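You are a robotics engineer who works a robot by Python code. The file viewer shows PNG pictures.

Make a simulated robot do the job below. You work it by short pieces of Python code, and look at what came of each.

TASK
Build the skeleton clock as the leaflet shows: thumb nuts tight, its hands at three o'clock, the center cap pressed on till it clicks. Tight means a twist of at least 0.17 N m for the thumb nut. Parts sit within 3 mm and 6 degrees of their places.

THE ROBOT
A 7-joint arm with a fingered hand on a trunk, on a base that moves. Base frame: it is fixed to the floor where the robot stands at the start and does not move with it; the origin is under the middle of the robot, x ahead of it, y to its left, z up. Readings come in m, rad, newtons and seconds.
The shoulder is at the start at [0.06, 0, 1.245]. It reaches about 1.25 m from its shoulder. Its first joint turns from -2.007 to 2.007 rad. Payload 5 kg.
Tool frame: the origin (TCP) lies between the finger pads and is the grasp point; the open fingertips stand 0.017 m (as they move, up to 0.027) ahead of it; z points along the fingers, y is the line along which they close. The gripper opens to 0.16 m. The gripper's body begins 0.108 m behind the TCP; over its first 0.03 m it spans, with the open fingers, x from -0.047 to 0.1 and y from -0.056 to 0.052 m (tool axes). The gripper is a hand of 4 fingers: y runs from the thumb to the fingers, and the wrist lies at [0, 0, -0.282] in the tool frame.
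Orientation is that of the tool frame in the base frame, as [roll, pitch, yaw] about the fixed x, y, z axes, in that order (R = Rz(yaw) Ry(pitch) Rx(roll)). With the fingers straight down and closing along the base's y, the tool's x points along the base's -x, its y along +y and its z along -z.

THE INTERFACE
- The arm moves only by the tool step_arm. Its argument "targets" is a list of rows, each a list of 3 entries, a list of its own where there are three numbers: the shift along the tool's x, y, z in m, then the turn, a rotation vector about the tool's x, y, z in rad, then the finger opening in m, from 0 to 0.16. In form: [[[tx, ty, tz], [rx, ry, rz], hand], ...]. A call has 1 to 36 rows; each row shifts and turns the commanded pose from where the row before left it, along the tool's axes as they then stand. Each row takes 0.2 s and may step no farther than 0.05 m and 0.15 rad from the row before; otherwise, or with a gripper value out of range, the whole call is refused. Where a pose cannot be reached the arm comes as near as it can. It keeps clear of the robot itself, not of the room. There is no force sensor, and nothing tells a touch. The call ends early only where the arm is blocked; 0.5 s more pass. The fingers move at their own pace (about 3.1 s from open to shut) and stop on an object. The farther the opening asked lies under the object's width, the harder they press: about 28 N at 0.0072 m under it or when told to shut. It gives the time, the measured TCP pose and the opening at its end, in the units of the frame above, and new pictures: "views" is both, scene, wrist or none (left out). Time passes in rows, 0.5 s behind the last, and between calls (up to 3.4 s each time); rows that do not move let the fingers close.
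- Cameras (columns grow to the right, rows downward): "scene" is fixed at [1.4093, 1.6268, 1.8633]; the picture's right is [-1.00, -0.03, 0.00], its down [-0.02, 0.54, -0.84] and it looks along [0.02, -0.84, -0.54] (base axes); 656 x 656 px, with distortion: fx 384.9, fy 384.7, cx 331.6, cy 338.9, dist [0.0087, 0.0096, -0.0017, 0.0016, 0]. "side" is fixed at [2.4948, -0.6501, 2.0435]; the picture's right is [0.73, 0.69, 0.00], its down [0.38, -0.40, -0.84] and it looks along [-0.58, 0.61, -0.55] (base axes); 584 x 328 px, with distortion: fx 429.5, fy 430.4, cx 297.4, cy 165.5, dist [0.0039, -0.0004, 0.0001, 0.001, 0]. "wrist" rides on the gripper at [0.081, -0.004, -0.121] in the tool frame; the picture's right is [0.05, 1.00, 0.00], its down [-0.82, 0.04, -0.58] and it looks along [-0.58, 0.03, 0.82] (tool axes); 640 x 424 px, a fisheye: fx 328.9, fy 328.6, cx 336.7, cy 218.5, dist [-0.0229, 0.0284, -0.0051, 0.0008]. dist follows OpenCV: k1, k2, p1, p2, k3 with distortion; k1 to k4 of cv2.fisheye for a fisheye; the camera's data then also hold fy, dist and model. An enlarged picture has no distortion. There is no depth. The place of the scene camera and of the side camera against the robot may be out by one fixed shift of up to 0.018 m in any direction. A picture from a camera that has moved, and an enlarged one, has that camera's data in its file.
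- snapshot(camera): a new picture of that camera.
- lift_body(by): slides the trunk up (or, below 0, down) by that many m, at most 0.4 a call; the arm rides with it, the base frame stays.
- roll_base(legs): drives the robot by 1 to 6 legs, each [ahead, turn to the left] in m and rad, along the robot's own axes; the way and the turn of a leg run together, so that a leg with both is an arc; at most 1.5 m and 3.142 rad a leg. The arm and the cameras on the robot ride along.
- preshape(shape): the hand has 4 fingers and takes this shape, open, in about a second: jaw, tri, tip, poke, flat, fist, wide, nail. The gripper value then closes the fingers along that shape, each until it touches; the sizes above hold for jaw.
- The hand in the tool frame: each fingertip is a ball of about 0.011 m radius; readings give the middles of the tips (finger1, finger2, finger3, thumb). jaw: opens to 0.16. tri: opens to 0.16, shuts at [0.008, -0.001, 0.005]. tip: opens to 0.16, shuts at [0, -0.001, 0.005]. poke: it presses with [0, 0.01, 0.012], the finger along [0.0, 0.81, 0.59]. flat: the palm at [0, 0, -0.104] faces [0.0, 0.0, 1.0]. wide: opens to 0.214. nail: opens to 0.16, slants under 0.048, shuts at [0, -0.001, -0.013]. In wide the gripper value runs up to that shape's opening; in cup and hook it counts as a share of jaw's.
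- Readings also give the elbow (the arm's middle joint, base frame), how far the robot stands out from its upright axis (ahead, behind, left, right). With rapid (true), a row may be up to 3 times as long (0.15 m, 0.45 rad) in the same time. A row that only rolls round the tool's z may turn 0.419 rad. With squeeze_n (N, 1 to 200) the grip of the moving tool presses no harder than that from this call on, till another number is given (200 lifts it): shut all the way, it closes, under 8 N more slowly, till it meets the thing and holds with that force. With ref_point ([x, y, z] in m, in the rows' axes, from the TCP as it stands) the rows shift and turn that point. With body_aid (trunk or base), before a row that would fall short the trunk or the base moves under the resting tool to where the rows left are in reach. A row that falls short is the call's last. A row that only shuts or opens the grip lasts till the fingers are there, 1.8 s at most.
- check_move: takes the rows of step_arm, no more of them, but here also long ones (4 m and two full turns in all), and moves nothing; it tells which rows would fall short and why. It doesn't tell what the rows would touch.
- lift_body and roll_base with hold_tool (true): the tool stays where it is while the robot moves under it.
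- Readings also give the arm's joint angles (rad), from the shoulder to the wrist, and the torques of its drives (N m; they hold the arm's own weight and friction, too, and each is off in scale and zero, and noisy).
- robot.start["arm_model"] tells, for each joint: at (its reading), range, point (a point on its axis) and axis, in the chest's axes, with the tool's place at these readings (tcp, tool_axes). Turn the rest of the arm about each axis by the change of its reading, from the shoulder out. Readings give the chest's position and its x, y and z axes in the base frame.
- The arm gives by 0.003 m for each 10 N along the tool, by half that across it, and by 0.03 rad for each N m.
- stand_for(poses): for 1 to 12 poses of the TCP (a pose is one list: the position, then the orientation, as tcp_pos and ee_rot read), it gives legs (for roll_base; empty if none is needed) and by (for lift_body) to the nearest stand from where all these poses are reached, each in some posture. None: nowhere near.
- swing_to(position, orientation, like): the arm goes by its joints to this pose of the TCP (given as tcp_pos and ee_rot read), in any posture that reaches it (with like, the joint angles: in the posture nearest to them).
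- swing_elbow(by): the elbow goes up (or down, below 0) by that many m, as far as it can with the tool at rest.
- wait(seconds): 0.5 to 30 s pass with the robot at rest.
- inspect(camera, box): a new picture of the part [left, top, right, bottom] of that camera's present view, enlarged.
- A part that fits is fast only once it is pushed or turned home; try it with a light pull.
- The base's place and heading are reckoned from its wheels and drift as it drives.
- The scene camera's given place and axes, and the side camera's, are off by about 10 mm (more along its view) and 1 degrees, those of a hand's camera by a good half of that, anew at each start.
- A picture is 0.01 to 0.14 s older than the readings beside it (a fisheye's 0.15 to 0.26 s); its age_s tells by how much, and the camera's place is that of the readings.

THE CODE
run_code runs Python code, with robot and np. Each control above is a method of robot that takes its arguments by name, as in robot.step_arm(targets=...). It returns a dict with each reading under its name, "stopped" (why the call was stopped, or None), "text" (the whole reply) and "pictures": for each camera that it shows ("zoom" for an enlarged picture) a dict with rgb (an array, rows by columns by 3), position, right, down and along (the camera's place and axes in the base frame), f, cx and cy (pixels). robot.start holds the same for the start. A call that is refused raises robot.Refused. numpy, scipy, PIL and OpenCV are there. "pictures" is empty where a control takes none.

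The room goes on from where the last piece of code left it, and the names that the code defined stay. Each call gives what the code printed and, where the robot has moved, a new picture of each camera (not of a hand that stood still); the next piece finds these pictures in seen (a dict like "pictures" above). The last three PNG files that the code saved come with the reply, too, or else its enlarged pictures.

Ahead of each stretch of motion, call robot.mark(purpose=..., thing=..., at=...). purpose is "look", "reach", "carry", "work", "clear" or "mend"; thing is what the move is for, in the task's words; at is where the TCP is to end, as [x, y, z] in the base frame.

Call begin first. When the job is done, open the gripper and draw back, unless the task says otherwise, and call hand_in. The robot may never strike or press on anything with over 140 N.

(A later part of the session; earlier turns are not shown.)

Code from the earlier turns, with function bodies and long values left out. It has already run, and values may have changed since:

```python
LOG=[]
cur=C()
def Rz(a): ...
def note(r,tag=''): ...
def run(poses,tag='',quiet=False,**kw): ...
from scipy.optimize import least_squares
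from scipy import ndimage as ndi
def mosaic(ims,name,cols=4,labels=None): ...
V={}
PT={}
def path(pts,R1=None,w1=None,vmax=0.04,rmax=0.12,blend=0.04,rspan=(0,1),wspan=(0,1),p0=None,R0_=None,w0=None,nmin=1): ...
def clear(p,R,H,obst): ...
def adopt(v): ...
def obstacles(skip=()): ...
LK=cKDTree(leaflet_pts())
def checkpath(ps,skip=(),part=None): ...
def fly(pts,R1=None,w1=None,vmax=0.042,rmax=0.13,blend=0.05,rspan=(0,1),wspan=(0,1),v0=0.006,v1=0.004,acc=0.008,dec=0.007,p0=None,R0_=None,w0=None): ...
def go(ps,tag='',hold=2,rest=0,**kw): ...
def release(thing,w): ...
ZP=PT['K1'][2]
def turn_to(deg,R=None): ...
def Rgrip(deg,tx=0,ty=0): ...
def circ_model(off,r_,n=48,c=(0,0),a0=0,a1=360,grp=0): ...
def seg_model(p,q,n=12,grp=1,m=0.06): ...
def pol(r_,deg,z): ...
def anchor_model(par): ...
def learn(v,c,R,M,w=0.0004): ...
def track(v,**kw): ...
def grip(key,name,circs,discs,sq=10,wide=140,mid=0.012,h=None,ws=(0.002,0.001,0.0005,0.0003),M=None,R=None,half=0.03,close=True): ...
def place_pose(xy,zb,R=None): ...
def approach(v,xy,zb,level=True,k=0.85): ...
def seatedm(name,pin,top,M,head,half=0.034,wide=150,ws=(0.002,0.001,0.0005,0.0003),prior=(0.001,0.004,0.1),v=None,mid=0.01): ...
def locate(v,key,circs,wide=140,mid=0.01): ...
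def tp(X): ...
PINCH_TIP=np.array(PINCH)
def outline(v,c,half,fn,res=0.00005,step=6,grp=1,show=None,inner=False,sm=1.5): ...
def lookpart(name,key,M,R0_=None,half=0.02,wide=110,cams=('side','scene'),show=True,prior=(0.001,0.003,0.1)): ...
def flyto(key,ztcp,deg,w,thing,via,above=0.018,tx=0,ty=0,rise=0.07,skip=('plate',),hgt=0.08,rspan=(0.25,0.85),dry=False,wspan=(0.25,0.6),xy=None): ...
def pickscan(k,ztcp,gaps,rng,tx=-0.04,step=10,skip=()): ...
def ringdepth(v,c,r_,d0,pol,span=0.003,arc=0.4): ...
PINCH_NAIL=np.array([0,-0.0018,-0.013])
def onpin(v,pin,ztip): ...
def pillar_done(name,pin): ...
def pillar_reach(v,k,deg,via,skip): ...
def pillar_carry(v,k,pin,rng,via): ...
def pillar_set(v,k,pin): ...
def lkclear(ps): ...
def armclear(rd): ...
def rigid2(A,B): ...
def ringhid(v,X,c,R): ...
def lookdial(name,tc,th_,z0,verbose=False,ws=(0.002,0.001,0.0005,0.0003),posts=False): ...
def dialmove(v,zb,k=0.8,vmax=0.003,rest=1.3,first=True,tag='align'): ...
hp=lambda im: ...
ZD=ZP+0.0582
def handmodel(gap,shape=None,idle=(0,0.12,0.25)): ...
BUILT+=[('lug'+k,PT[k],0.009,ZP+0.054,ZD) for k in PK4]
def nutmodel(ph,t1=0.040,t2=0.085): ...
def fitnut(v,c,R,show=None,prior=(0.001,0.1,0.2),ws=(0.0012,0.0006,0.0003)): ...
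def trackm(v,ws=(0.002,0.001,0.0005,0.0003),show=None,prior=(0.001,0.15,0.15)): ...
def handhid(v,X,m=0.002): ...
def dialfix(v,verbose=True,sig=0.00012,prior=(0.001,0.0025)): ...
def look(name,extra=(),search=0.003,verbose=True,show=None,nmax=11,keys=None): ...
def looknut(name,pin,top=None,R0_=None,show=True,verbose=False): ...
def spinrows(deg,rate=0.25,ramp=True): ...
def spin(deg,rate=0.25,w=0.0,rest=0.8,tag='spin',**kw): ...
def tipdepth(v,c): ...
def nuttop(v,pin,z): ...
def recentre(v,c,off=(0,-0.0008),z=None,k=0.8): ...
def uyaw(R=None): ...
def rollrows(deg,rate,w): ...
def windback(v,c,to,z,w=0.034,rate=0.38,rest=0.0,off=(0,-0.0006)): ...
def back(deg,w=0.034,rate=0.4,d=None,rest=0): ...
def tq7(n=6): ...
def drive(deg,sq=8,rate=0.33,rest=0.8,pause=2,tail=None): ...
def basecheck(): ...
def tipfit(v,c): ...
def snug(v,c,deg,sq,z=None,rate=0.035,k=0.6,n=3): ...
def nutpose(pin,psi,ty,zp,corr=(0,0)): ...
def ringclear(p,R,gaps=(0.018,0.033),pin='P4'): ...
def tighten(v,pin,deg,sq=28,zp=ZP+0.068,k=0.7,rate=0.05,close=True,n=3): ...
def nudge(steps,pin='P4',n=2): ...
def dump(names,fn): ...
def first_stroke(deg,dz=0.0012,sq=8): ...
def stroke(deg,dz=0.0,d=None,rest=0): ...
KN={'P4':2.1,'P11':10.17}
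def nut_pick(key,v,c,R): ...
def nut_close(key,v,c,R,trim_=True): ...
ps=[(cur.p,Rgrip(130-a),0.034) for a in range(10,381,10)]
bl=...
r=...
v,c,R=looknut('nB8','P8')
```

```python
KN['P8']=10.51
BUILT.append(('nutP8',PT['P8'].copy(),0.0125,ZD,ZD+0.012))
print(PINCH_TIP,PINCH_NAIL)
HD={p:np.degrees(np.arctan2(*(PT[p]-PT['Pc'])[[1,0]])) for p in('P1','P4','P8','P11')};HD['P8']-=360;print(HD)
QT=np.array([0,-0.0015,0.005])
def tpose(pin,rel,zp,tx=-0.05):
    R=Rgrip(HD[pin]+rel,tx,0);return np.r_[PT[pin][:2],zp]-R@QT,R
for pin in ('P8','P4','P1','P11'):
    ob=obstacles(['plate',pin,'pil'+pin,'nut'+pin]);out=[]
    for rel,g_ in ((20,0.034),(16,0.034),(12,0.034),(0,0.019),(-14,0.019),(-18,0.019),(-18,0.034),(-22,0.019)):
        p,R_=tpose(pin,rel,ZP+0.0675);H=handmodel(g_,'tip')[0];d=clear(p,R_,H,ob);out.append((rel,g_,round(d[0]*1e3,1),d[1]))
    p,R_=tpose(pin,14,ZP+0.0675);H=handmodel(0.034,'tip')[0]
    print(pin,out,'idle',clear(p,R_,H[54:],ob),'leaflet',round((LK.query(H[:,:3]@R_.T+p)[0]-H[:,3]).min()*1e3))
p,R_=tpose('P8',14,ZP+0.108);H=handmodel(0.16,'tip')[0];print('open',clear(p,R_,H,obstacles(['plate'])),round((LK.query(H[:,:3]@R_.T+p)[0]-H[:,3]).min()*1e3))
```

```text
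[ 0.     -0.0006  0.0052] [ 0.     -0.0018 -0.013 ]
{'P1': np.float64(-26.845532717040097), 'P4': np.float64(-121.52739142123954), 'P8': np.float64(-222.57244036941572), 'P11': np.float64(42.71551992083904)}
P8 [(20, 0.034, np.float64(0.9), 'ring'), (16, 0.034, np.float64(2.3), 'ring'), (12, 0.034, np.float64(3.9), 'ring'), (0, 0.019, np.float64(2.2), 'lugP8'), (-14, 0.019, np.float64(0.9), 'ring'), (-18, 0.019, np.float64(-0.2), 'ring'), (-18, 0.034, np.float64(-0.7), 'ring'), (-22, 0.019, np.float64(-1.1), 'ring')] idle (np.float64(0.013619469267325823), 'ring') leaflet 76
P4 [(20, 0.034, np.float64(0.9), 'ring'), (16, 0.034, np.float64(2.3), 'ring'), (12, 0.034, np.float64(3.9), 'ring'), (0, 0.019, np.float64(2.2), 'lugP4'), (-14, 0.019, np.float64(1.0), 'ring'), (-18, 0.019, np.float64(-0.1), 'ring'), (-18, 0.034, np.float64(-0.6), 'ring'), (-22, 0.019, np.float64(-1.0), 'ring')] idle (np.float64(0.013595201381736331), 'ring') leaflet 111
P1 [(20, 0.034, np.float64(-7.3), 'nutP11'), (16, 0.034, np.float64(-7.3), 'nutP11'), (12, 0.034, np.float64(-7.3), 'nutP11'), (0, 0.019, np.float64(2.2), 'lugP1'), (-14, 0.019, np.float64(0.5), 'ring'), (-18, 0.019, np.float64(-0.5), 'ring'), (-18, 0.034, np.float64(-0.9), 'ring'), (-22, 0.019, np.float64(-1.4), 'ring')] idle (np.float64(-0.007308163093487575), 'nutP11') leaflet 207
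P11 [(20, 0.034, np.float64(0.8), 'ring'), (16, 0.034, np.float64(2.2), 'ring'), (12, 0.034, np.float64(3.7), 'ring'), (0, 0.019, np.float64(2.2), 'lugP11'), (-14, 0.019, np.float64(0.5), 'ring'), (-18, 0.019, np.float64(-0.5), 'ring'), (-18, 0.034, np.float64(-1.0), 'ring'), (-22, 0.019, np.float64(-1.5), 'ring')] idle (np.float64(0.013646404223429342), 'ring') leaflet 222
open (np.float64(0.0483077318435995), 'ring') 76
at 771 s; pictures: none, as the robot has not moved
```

```python
r=release('thumb nut',0.034)
p1,R1=tpose('P8',16,ZP+0.108)
robot.mark(purpose='reach',thing='thumb nut',at=list(tpose('P8',16,ZP+0.0675)[0]))
ps=fly([np.r_[cur.p[:2],ZP+0.095],p1],turn_to(HD['P8']+16,R1),0.05,rspan=(0.2,1),wspan=(0.4,1),blend=0.005,v0=0.005)
checkpath(ps,skip=('plate','P8','pilP8','nutP8'))
r=go(ps,'up',hold=0)
r=note(robot.preshape(shape='tip'),'preshape');MODE='tip';PINCH=PINCH_TIP;cur.w=0.16;print(r['fingertips'],r['time_s'])
p2,_=tpose('P8',16,ZP+0.087)
n=12;ps=[(p1+(p2-p1)*max(0,(i-5)/(n-5)),R1,0.036) for i in range(1,n+1)]
ps[0]=(p1+[0,0,-0.0001],R1,0.036)
r=go(ps,'pinch open',hold=0,rest=1.0);print(r['fingertips'])
v,c,R=looknut('g0','P8',top=ZD+0.0123)
```

```text
t 773.2 tcp [0.8357 0.607  0.9449] err mm [ 1.4 -2.1 -0.4] rot err mrad [ 4.6 -1.1  0.7] w 0.0336 tq [-0.05, -44.81, -13.0, -10.86, -0.03, 0.28, 0.07]
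rows 7 least clearance mm 6.4 ring row 0 leaflet 119
t 775.1 tcp [0.8348 0.6061 0.9782] err mm [ 0.7 -1.8 -1.6] rot err mrad [ 2.2 -1.1 -0.2] w 0.0484 tq [-0.92, -44.79, -9.7, -11.9, -0.01, 0.37, 0.16]
[[0.03, 0.1172, -0.0079], [0.0002, 0.0891, 0.0067], [-0.0299, 0.1157, -0.0079], [-0.0003, -0.0879, 0.0057]] 776.0
t 782.5 tcp [0.8334 0.6062 0.9573] err mm [-0.7 -1.7 -1.5] rot err mrad [ 4.8  2.  -2.2] w 0.0359 tq [-0.02, -45.24, -10.5, -11.72, -0.12, 0.32, 0.08]
[[0.03, 0.1236, -0.0138], [-0.0002, 0.0282, 0.0068], [-0.0297, 0.1232, -0.0126], [-0.0002, -0.0303, 0.004]]
  dial fix 326/436 change [ 0.02  0.05  0.1   0.2   0.18 -0.27] sd [0.06 0.05 0.13] points {'TPc': 0.2, 'Pc': 0.2, 'P8': 1.0, 'Bcopper': 0.1, 'TPk': 0.5, 'P4': 0.5} true-cmd [ 0.   -2.25 -0.62]
  nut: off axis [0.04 0.05] over seat 0.85 tilt [-2.  2.] knurl 10.6 ['36/36', '77/80'] in tool [-0.95 -4.27 20.23] tcp over plate 91.45 yaw -206.7
at 782 s; pictures: scene, wrist, side, a.png
```

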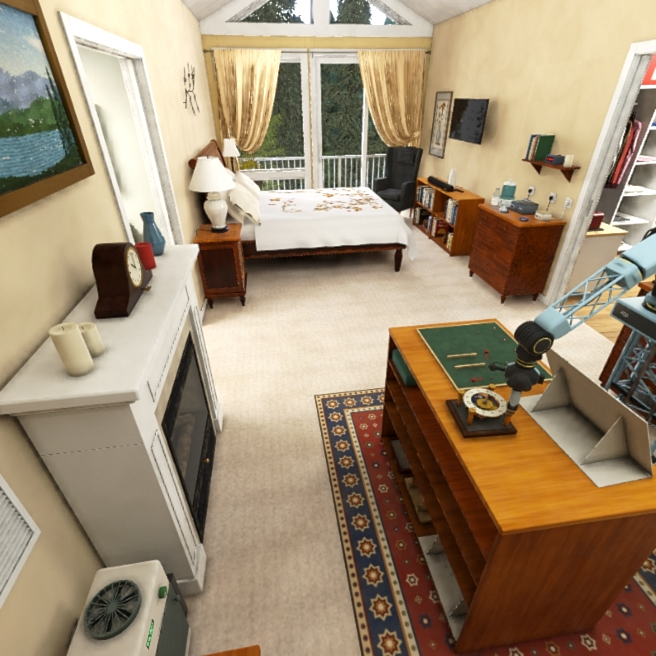

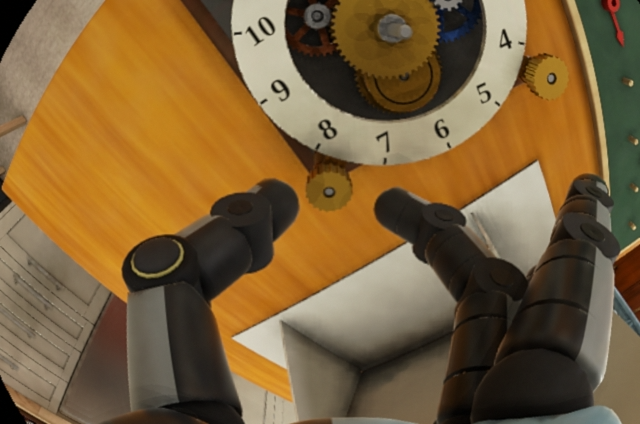

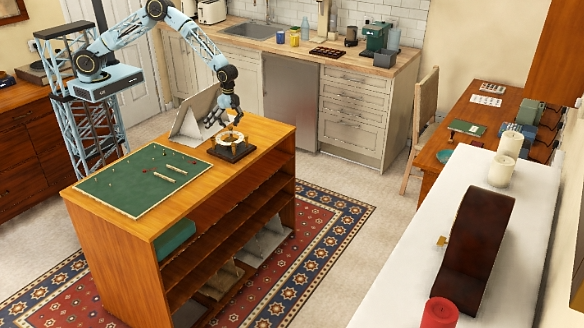

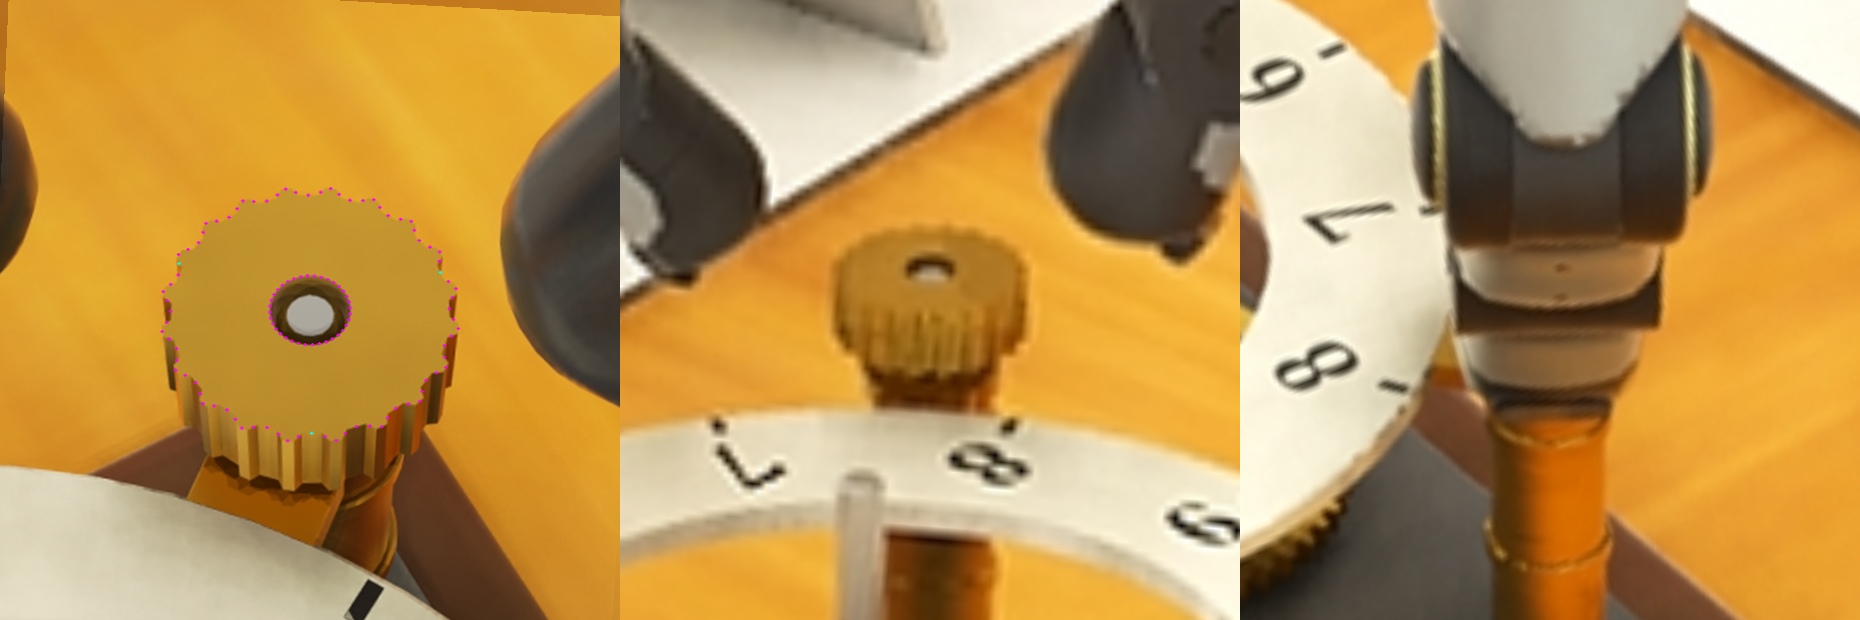

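```python
QT=np.array([0,-0.001,0.005])
def tdown(v,pin,zp=ZP+0.0676,k=0.8,w=0.034,R1=None):
    adopt(v);R_=cur.R if R1 is None else R1;tg=np.r_[PT[pin][:2],zp]-R_@QT;tg[:2]=cur.p[:2]+(tg-cur.p)[:2]*k;dz=cur.p[2]-tg[2]
    ps=path([tg+[0,0,dz*0.55],tg],R_,w,vmax=0.005,blend=0.003,rspan=(0,0.6),wspan=(0,0.5),nmin=2)
    return go(ps,'down',hold=0,rest=1.0)
r=tdown(v,'P8')
v,c,R=looknut('g1','P8',top=ZD+0.0126);print(r['fingertips'])
print(tq7(2))
```

```text
t 784.7 tcp [0.8363 0.6078 0.9391] err mm [ 2.   0.  -0.3] rot err mrad [0.3 1.  0.2] w 0.0345 tq [-0.29, -45.87, -10.54, -11.3, -0.06, 0.31, 0.09]
  dial fix 329/436 change [ 0.02  0.05  0.1   0.22  0.16 -0.22] sd [0.05 0.05 0.12] points {'TPc': 0.2, 'Pc': 0.1, 'P8': 1.1, 'Bcopper': 0.1, 'TPk': 0.5, 'P4': 0.4} true-cmd [ 0.86 -0.22 -0.67]
  nut: off axis [0.05 0.06] over seat 0.86 tilt [-3.  2.] knurl 10.56 ['36/36', '72/80'] in tool [-1.07 -1.19  0.85] tcp over plate 71.97 yaw -206.7
[[0.03, 0.1236, -0.0138], [0.0003, 0.0281, 0.0063], [-0.0297, 0.1232, -0.0126], [-0.0002, -0.0303, 0.004]]
(array([ -0.13 , -45.765, -10.54 , -11.425,  -0.155,   0.325,   0.09 ]), np.float64(0.0))
at 786 s; pictures: scene, wrist, side, a.png
```

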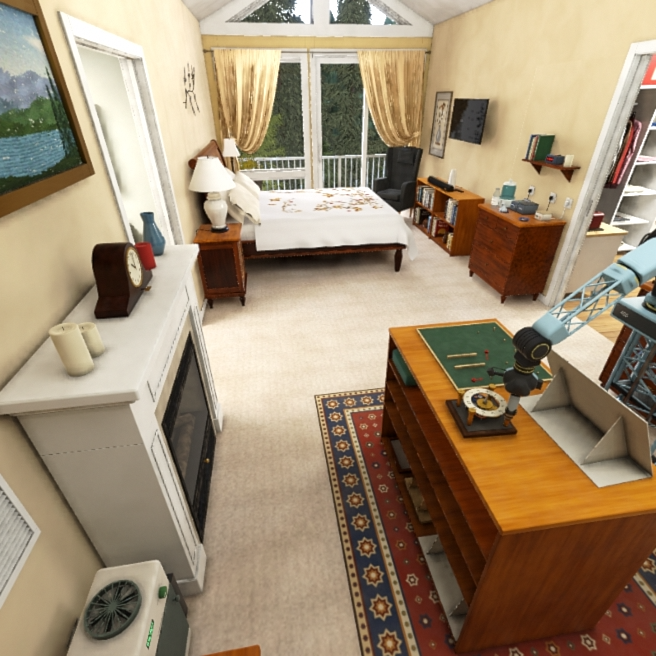

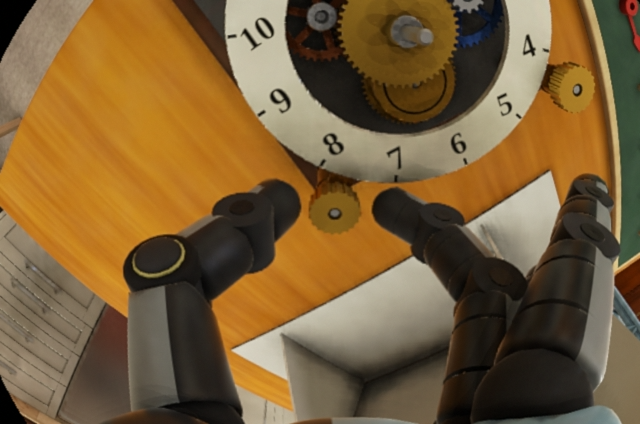

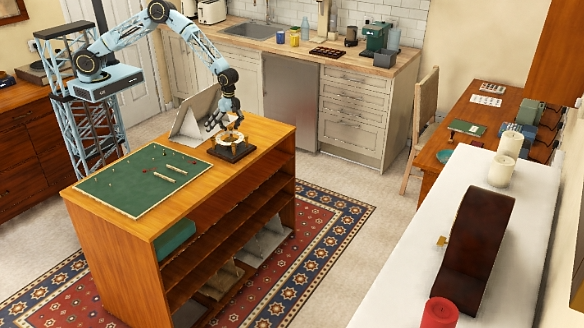

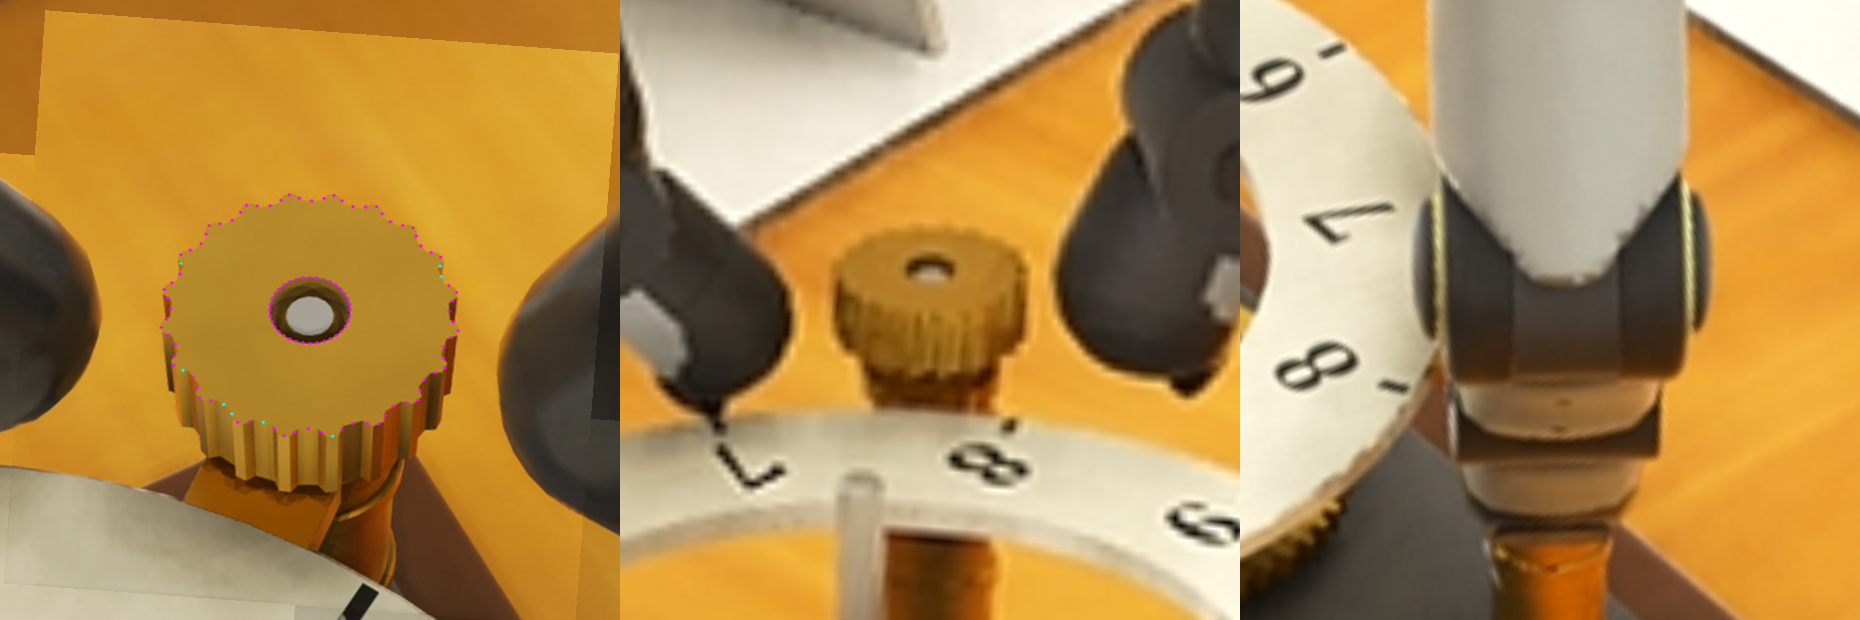

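```python
def twist(deg,close=False,v=None,pin=None,sq=200,rate=0.05,n=2,k=0.7,dz=0):
    ps=[]
    if v is not None:
        adopt(v);P=cur.p+cur.R@QT;A=np.r_[P[:2]+k*(PT[pin][:2]-P[:2]),P[2]+dz]
        if np.linalg.norm(A-P)>0.0005: ps.append((A-cur.R@QT,cur.R,cur.w))
        else: A=P
    else: A=cur.p+cur.R@QT
    R_=cur.R.copy()
    if close: ps+=[(A-R_@QT,R_,0.0)]*7
    a_=np.radians(deg)-0.03;m=int(np.ceil(a_/rate));st=np.cumsum([a_/m]*m+[0.015,0.01,0.005])
    ps+=[(A-Rz(-s)@R_@QT,Rz(-s)@R_,0.0) for s in st]
    r=run(ps,'tighten',squeeze_n=sq)
    T=[r['joint torques'][6]]+[note(robot.wait(seconds=0.5),'wait')['joint torques'][6] for i in range(n)]
    print('  j7 torque',T,cur.last['fingertips'],'w',cur.last['width']);return T
robot.mark(purpose='work',thing='thumb nut',at=list(cur.p))
T=twist(14,close=True,v=v,pin='P8')
v,c,R=looknut('g2','P8',top=ZD+0.0126);print('tip depth',tipdepth(v,c),tipfit(v,c))
```

```text
t 789.8 tcp [0.8346 0.6081 0.9382] err mm [ 0.2 -0.1 -0.5] rot err mrad [-0.8 -0.5  6.7] w 0.0203 tq [0.63, -49.02, -15.04, -13.39, -0.47, 0.04, 0.12]
  j7 torque [0.12, 0.16, 0.14] [[0.03, 0.1028, 0.002], [0.0003, 0.0187, 0.0066], [-0.0301, 0.1035, 0.0023], [-0.0007, -0.0232, 0.0038]] w 0.0203
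  dial fix 251/383 change [ 0.02  0.05  0.13  0.3   0.07 -0.18] sd [0.05 0.05 0.13] points {'TPc': 0.3, 'P8': 1.3, 'Bcopper': 0.4, 'TPk': 0.8, 'P4': 0.5} true-cmd [-0.81  0.53 -0.64]
  nut: off axis [-0.07  0.12] over seat 0.62 tilt [0. 0.] knurl 13.18 ['36/36', '56/58'] in tool [ 0.48 -0.98  0.46] tcp over plate 71.33 yaw -220.4
tip depth (np.float64(0.82), 121.3) (np.float64(0.789), np.float64(1.989), np.float64(1.0))
at 791 s; pictures: scene, wrist, side, a.png
```

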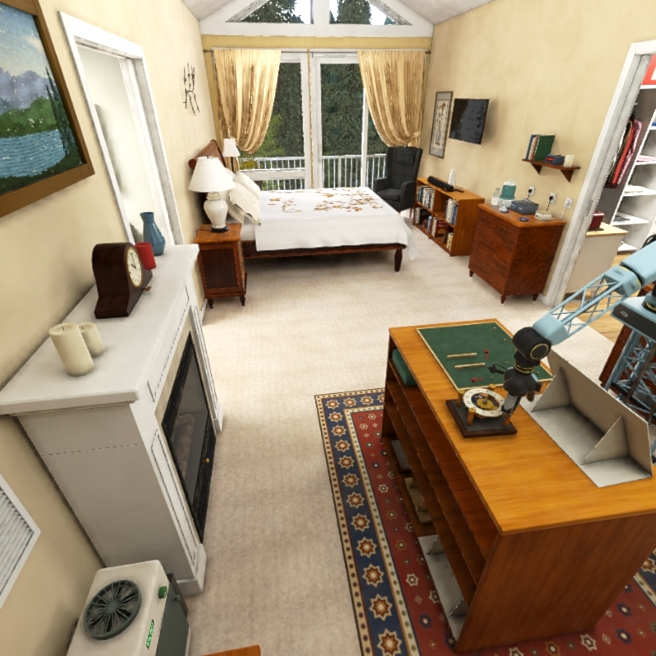

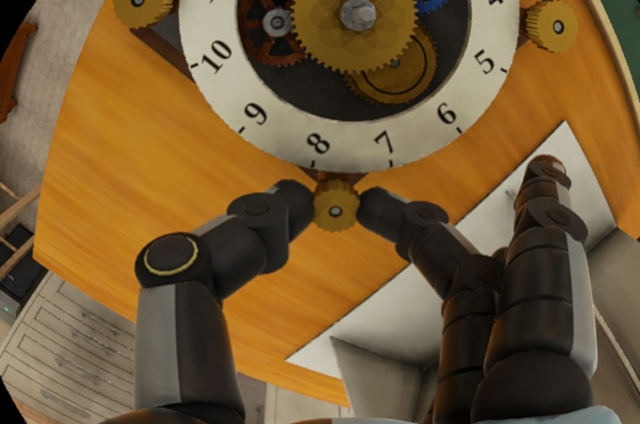

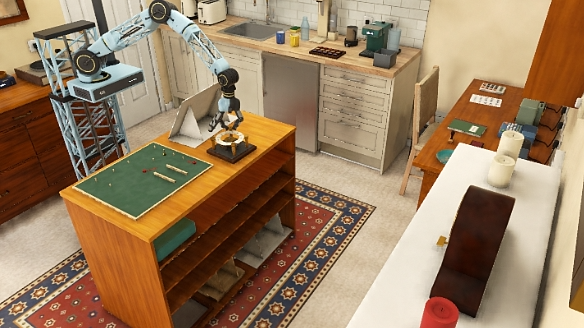

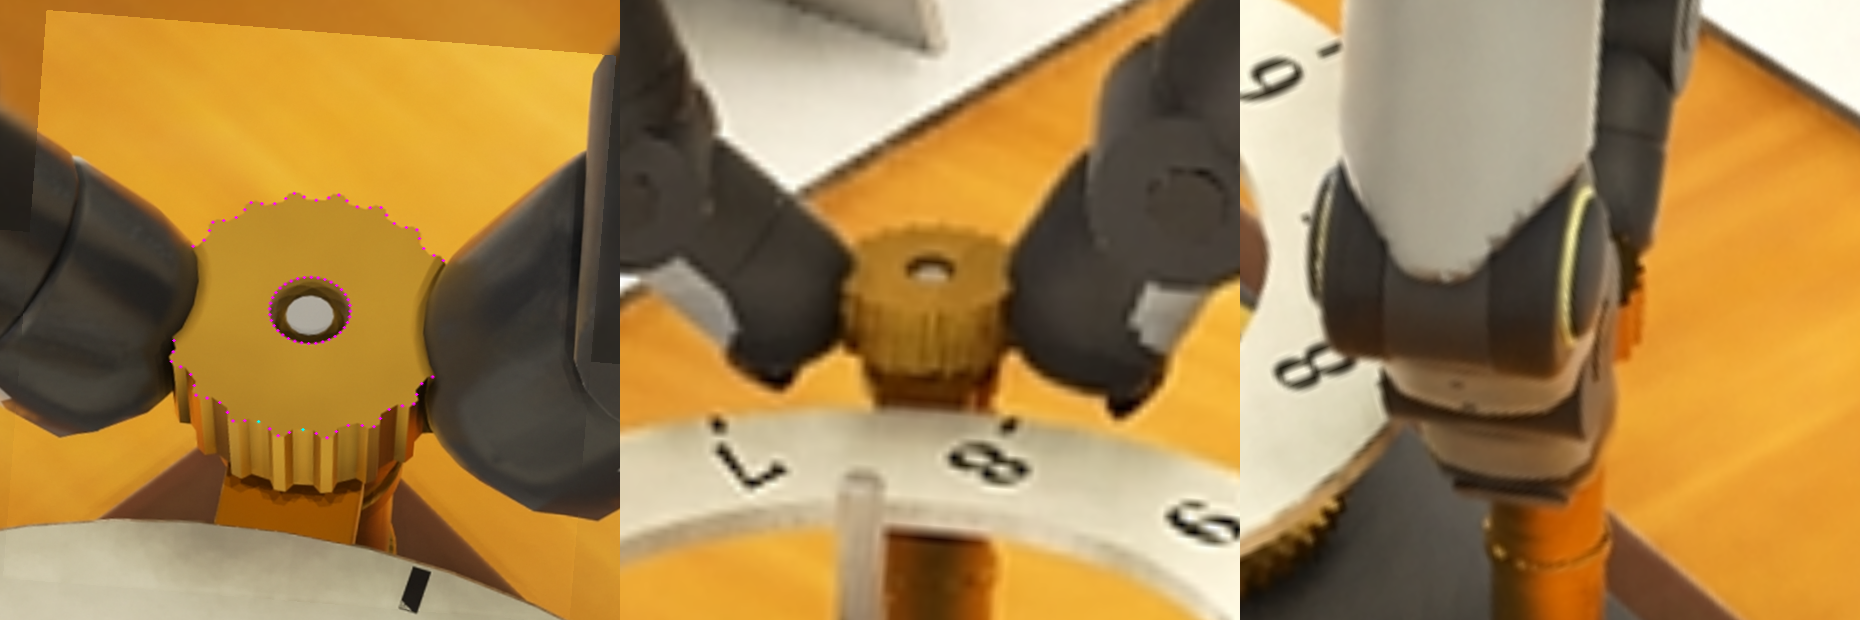

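```python
T=twist(15)
v,c,R=looknut('g3','P8',top=ZD+0.0126);print('tip depth',tipdepth(v,c),tipfit(v,c))
```

```text
t 793.2 tcp [0.8345 0.6083 0.9386] err mm [ 0.2 -0.1 -0.1] rot err mrad [-0.6  1.1  6.5] w 0.0203 tq [1.22, -49.92, -15.55, -11.71, -0.61, 0.57, 0.16]
  j7 torque [0.16, 0.18, 0.17] [[0.03, 0.1028, 0.002], [0.0006, 0.0181, 0.0066], [-0.0301, 0.1035, 0.0023], [0.0004, -0.0229, 0.0029]] w 0.0203
  dial fix 231/456 change [ 0.01  0.06  0.09  0.27  0.38 -0.47] sd [0.04 0.06 0.13] points {'TPc': 0.4, 'Pc': 0.5, 'P8': 1.0, 'P11': 0.5, 'Bcopper': 0.4, 'TPk': 0.6} true-cmd [-0.89  0.7  -0.49]
  nut: off axis [-0.03  0.1 ] over seat 0.59 tilt [-0.  0.] knurl 16.89 ['36/36', '53/54'] in tool [ 0.65 -1.09  0.63] tcp over plate 71.47 yaw -235.4
tip depth (np.float64(0.78), 125.4) (np.float64(0.753), np.float64(1.989), np.float64(1.0))
at 794 s; pictures: scene, wrist, side, a.png
```

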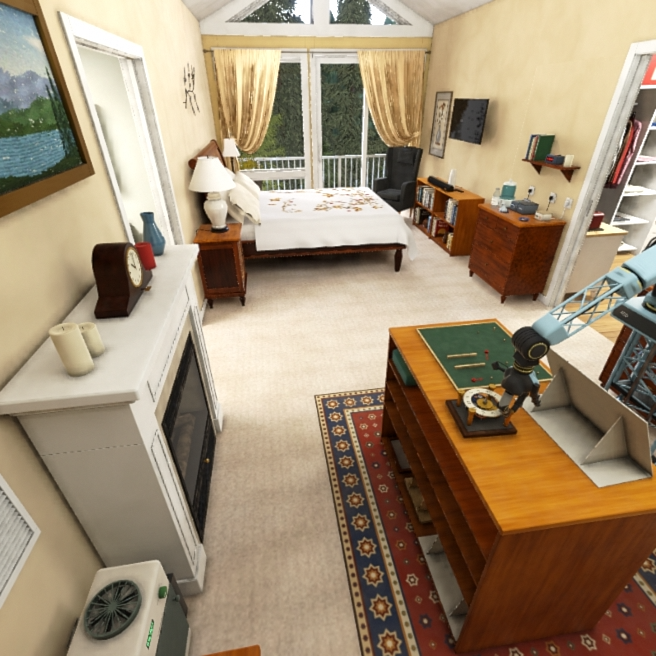

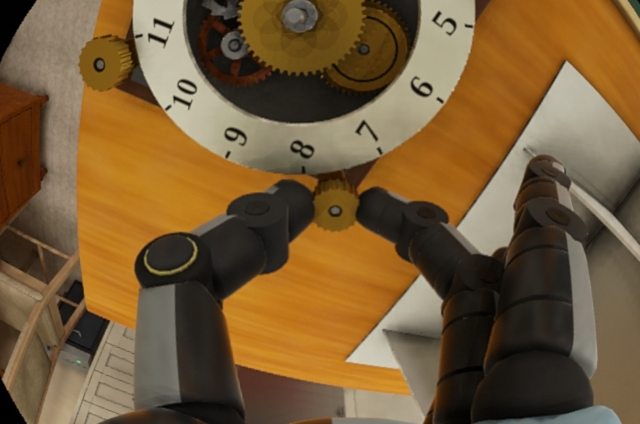

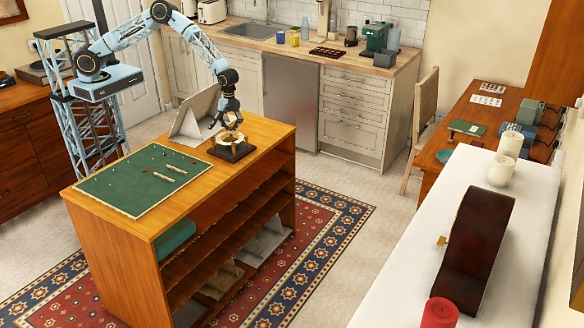

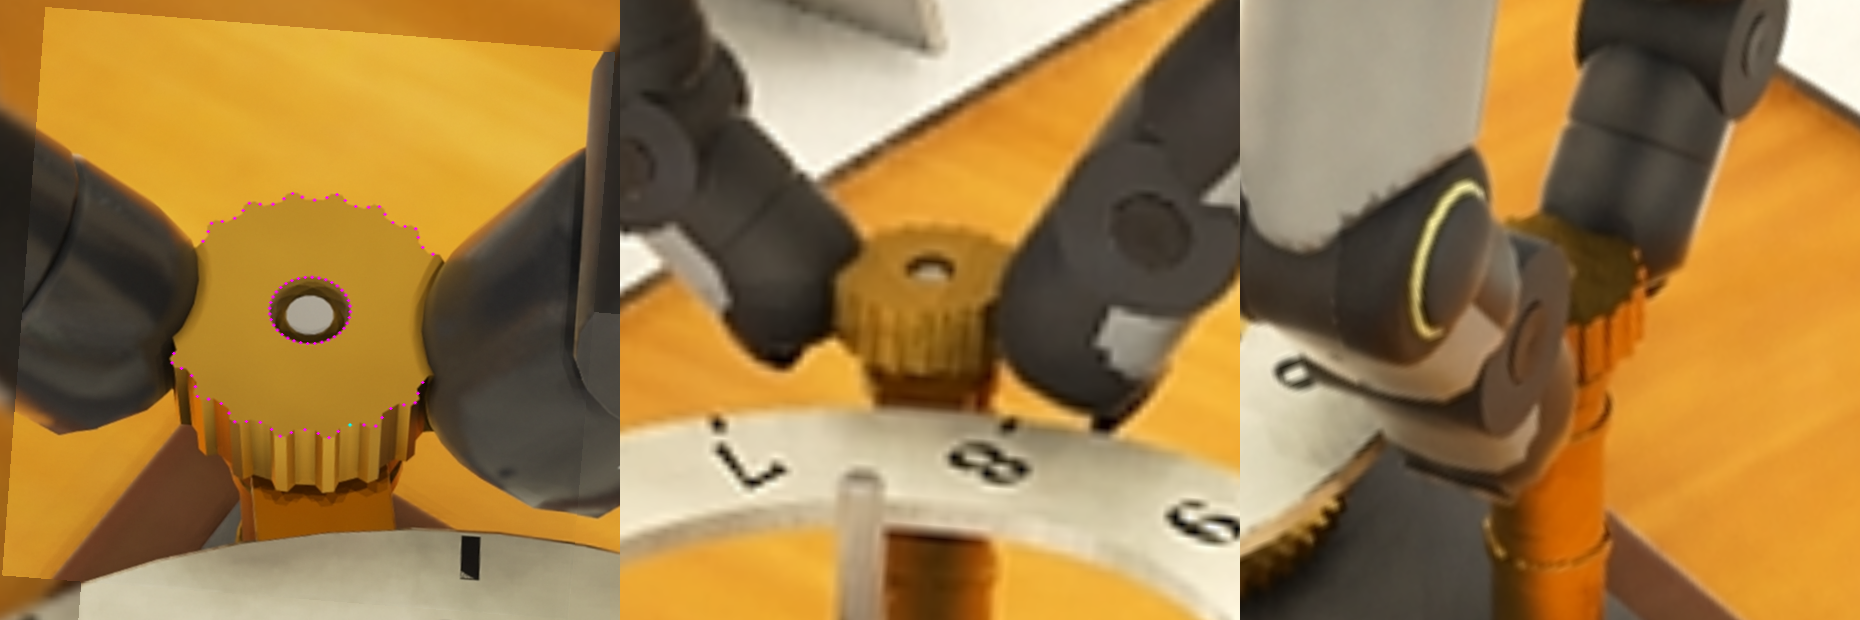

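```python
def restroke(deg=30,w=0.032,n=2,d=None,back_=None):
    A=cur.p+cur.R@QT;R_=cur.R.copy();b=np.radians(deg if back_ is None else back_);d=np.zeros(3) if d is None else np.array(d)
    ps=[(A-R_@QT,R_,w)]+[(A+d*s-Rz(b*s)@R_@QT,Rz(b*s)@R_,w) for s in (0.17,0.42,0.67,0.88,1.0)]
    r=run(ps,'regrip',quiet=True);print('  open w',r['width'],'tq7',r['joint torques'][6])
    if r['stopped']: return None
    return twist(deg,close=True,n=n)
def nutstate(name,pin,show=True):
    v,c,R=looknut(name,pin,top=ZD+0.0125,show=show);tf=tipfit(v,c);print('  tip depth',tipdepth(v,c)[0],tf);return v,c,R
T=restroke(30)
v,c,R=nutstate('g4','P8')
```

```text
open w 0.0313 tq7 0.1
t 802.5 tcp [0.8344 0.6084 0.9383] err mm [ 0.1  0.  -0.4] rot err mrad [-3.9 -1.2 11.5] w 0.0199 tq [0.26, -48.62, -13.94, -13.23, 0.24, 0.04, 0.27]
  j7 torque [0.27, 0.29, 0.29] [[0.0297, 0.0954, 0.0056], [0.0003, 0.0194, 0.006], [-0.0302, 0.0947, 0.0036], [-0.0002, -0.0221, 0.0029]] w 0.0195
  dial fix 203/455 change [ 0.01  0.06  0.08  0.22  0.31 -0.43] sd [0.04 0.06 0.13] points {'TPc': 0.5, 'Pc': 0.4, 'P8': 0.8, 'P11': 0.4, 'Bcopper': 0.4, 'TPk': 0.7} true-cmd [-0.01  0.1   0.01]
  nut: off axis [-0.1   0.16] over seat 0.36 tilt [-1. -1.] knurl 8.19 ['36/36', '49/53'] in tool [-0.44 -0.72  1.37] tcp over plate 71.97 yaw -235.1
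  tip depth 0.72 (np.float64(0.706), np.float64(1.988), np.float64(1.0))
at 804 s; pictures: scene, wrist, side, a.png
```

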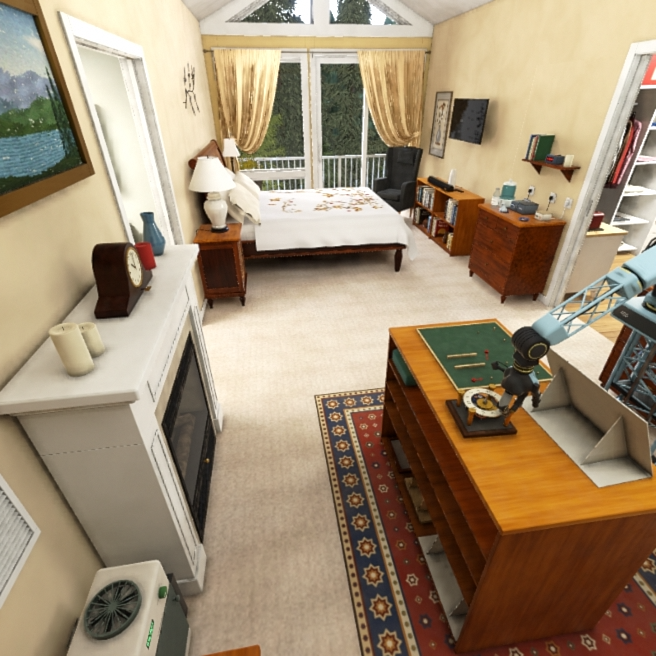

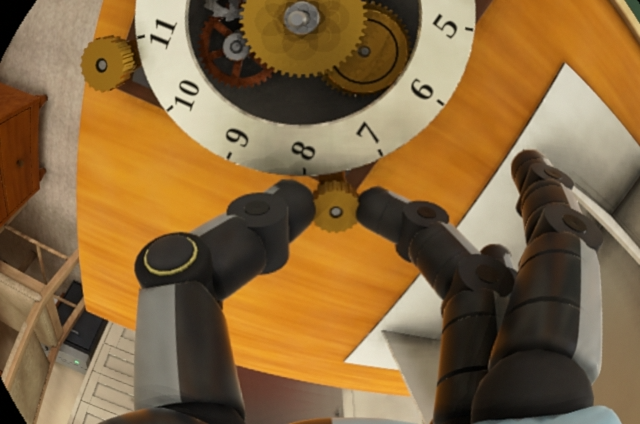

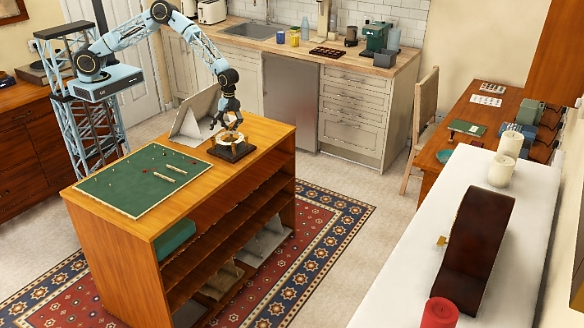

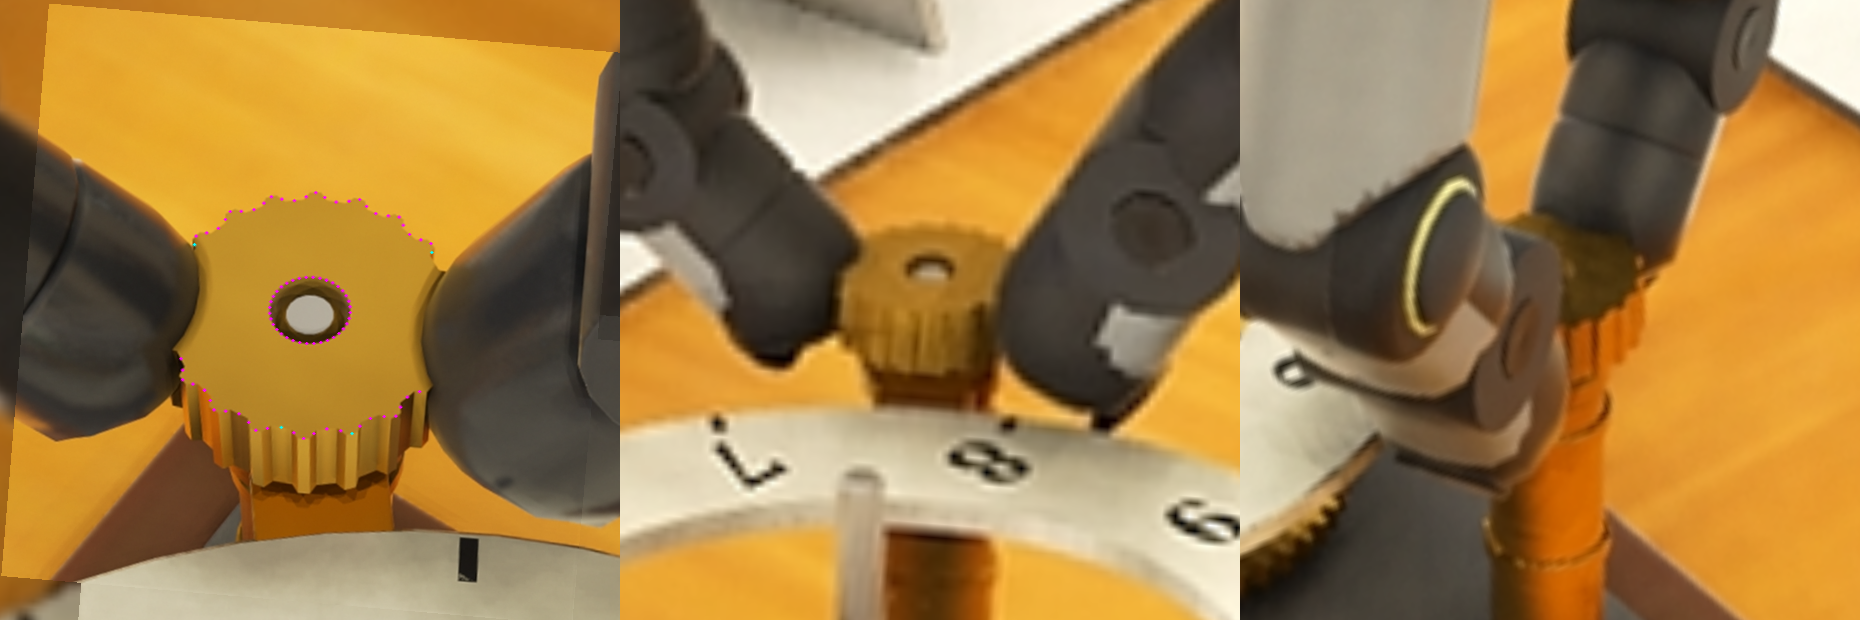

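```python
T=restroke(14,back_=22)
v,c,R=nutstate('g5','P8')
```

```text
open w 0.0346 tq7 0.1
t 810.0 tcp [0.8359 0.6088 0.9391] err mm [1.5 0.5 0.4] rot err mrad [-1.4  1.7  6.9] w 0.0199 tq [-1.0, -47.35, -11.49, -11.71, 0.44, 0.27, 0.06]
  j7 torque [0.06, 0.2, 0.22] [[0.0303, 0.0936, 0.0041], [-0.0002, 0.019, 0.0069], [-0.0302, 0.0946, 0.0045], [0.0001, -0.0219, 0.0025]] w 0.0199
  dial fix 252/417 change [ 0.01  0.09  0.1  -0.17  0.43 -0.72] sd [0.04 0.06 0.14] points {'TPc': 0.7, 'P11': 0.2, 'P8': 1.5, 'Bcopper': 0.4, 'TPk': 0.8} true-cmd [ 0.54 -0.23  1.04]
  nut: off axis [-0.08  0.18] over seat 0.49 tilt [-0.  1.] knurl 8.2 ['36/36', '47/50'] in tool [-1.06 -0.67  2.29] tcp over plate 73.01 yaw -227.4
  tip depth 0.74 (np.float64(0.709), np.float64(1.988), np.float64(1.0))
at 811 s; pictures: scene, wrist, side, a.png
```

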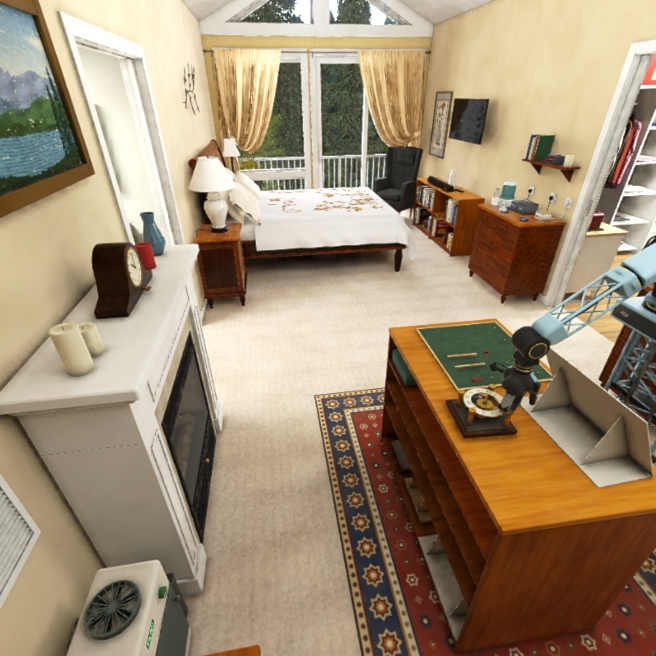

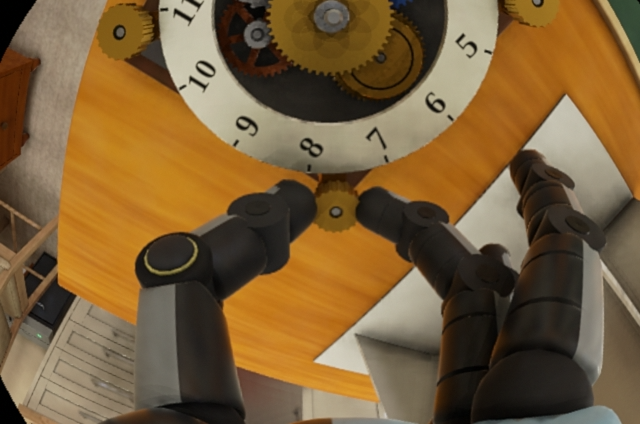

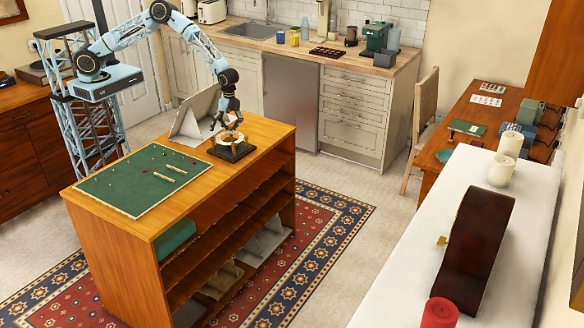

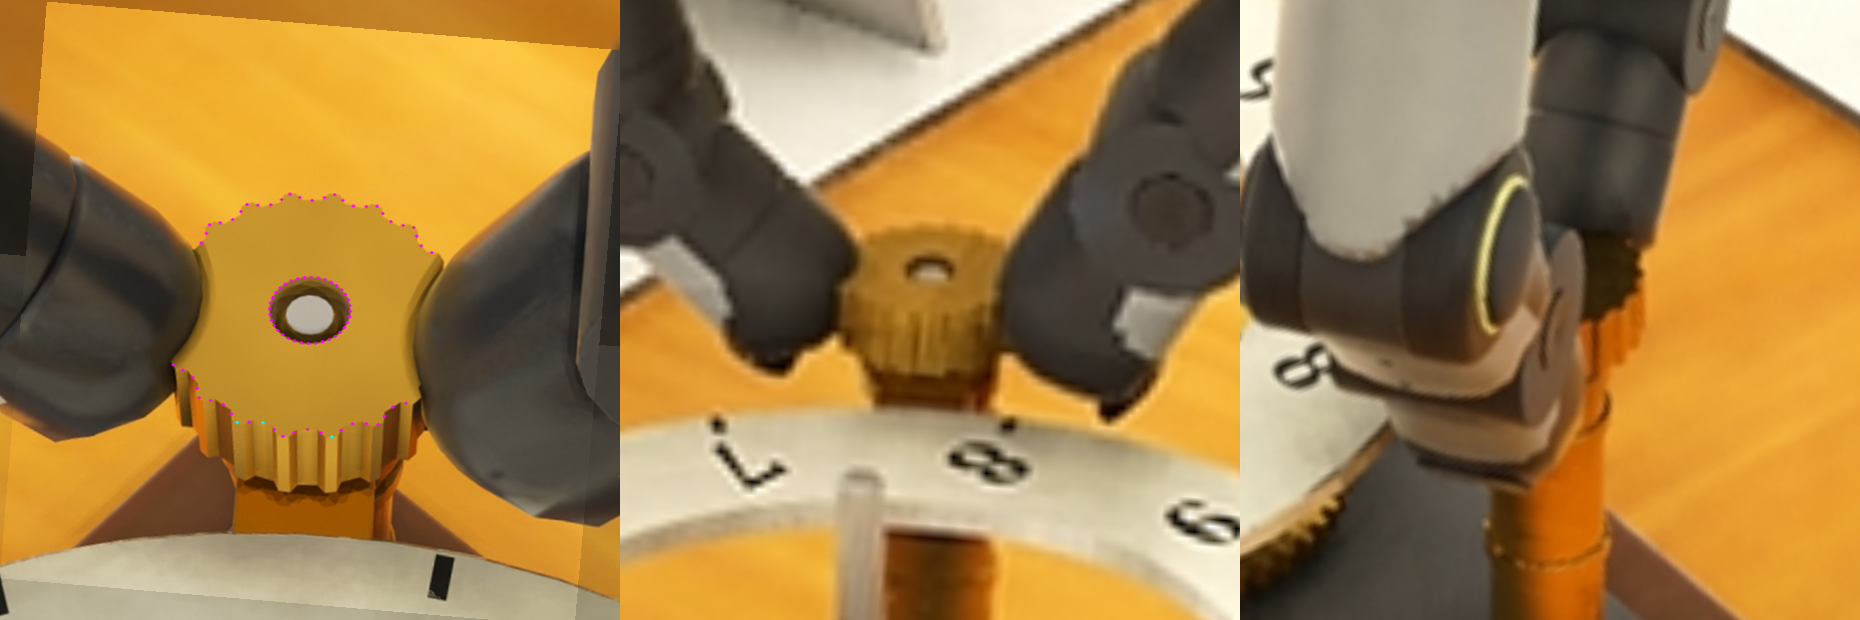

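```python
def finedepth(v,pin,top=ZD+0.0126):
    c=np.r_[PT[pin][:2],top];out=[]
    def edge(c,r0,pol,half=0.0003,a0=0,a1=360):
        th=np.radians(np.arange(a0,a1,4.));U=np.c_[np.cos(th),np.sin(th),0*th];t=np.arange(-half,half,0.00001)
        for it in range(3):
            I=np.array([v.sample(c+(r0+q)*U).mean(-1) for q in t]);G=pol*ndi.gaussian_filter1d(I,4,axis=0,order=1);k=G.argmax(0);g=G.max(0)
            W=np.clip(G-0.5*g,0,None)*(np.abs(t[:,None]-t[k])<0.00015);e=(W*t[:,None]).sum(0)/(W.sum(0)+1e-9);ok=g>0.3*np.median(g)
            s=least_squares(lambda x:((x[0]+U[ok,:2]@x[1:]-e[ok])*1e3),np.zeros(3),loss='cauchy',f_scale=0.02,x_scale=1e-4);c=c+np.r_[s.x[1:],0];r0+=s.x[0]
        return c,r0,np.median(np.abs(s.fun))
    cb,rb,eb=edge(c,0.0033,1,half=0.00045)
    ct,rt,et=edge(cb-[0,0,0.00078],0.002,-1)
    u=cb-v.p;h=np.linalg.norm(u[:2]);d=0.00078-(ct-cb)[:2]@u[:2]/h*(-u[2])/h;lat=(ct-cb)[:2]@np.array([-u[1],u[0]])/h
    return np.round(np.array([d,lat,rb,rt])*1e3,3),round(eb,3),round(et,3)
for n,p in (('nB8','P8'),('g0','P8'),('g1','P8'),('g2','P8'),('g3','P8'),('g4','P8'),('g5','P8'),('u0','P4'),('nD9','P11'),('nA8','P1')):
    print(n,finedepth(V[n],p))
ims=[V[n].top(np.r_[PT['P8'][:2],ZD+0.0126],0.0045,0.000016) for n in ('g3','g4','g5')]
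mosaic([np.clip(i.astype(float)*1.8,0,255).astype(np.uint8) for i in ims],'a.png',3)
```

```text
nB8 (array([ 0.851, -0.001,  3.393,  1.993]), np.float64(0.007), np.float64(0.01))
g0 (array([ 0.896, -0.003,  3.388,  1.995]), np.float64(0.008), np.float64(0.01))
g1 (array([ 0.894, -0.003,  3.392,  1.99 ]), np.float64(0.007), np.float64(0.008))
g2 (array([ 0.802, -0.004,  3.391,  1.989]), np.float64(0.007), np.float64(0.007))
g3 (array([ 0.764, -0.005,  3.388,  1.989]), np.float64(0.006), np.float64(0.01))
g4 (array([ 0.717, -0.001,  3.383,  1.987]), np.float64(0.006), np.float64(0.009))
g5 (array([ 0.714, -0.002,  3.387,  1.988]), np.float64(0.006), np.float64(0.01))
u0 (array([0.263, 0.06 , 3.166, 2.008]), np.float64(0.042), np.float64(0.017))
nD9 (array([ 0.825, -0.   ,  3.38 ,  1.987]), np.float64(0.007), np.float64(0.011))
nA8 (array([0.872, 0.   , 3.391, 1.991]), np.float64(0.008), np.float64(0.01))
at 811 s; pictures: a.png
```

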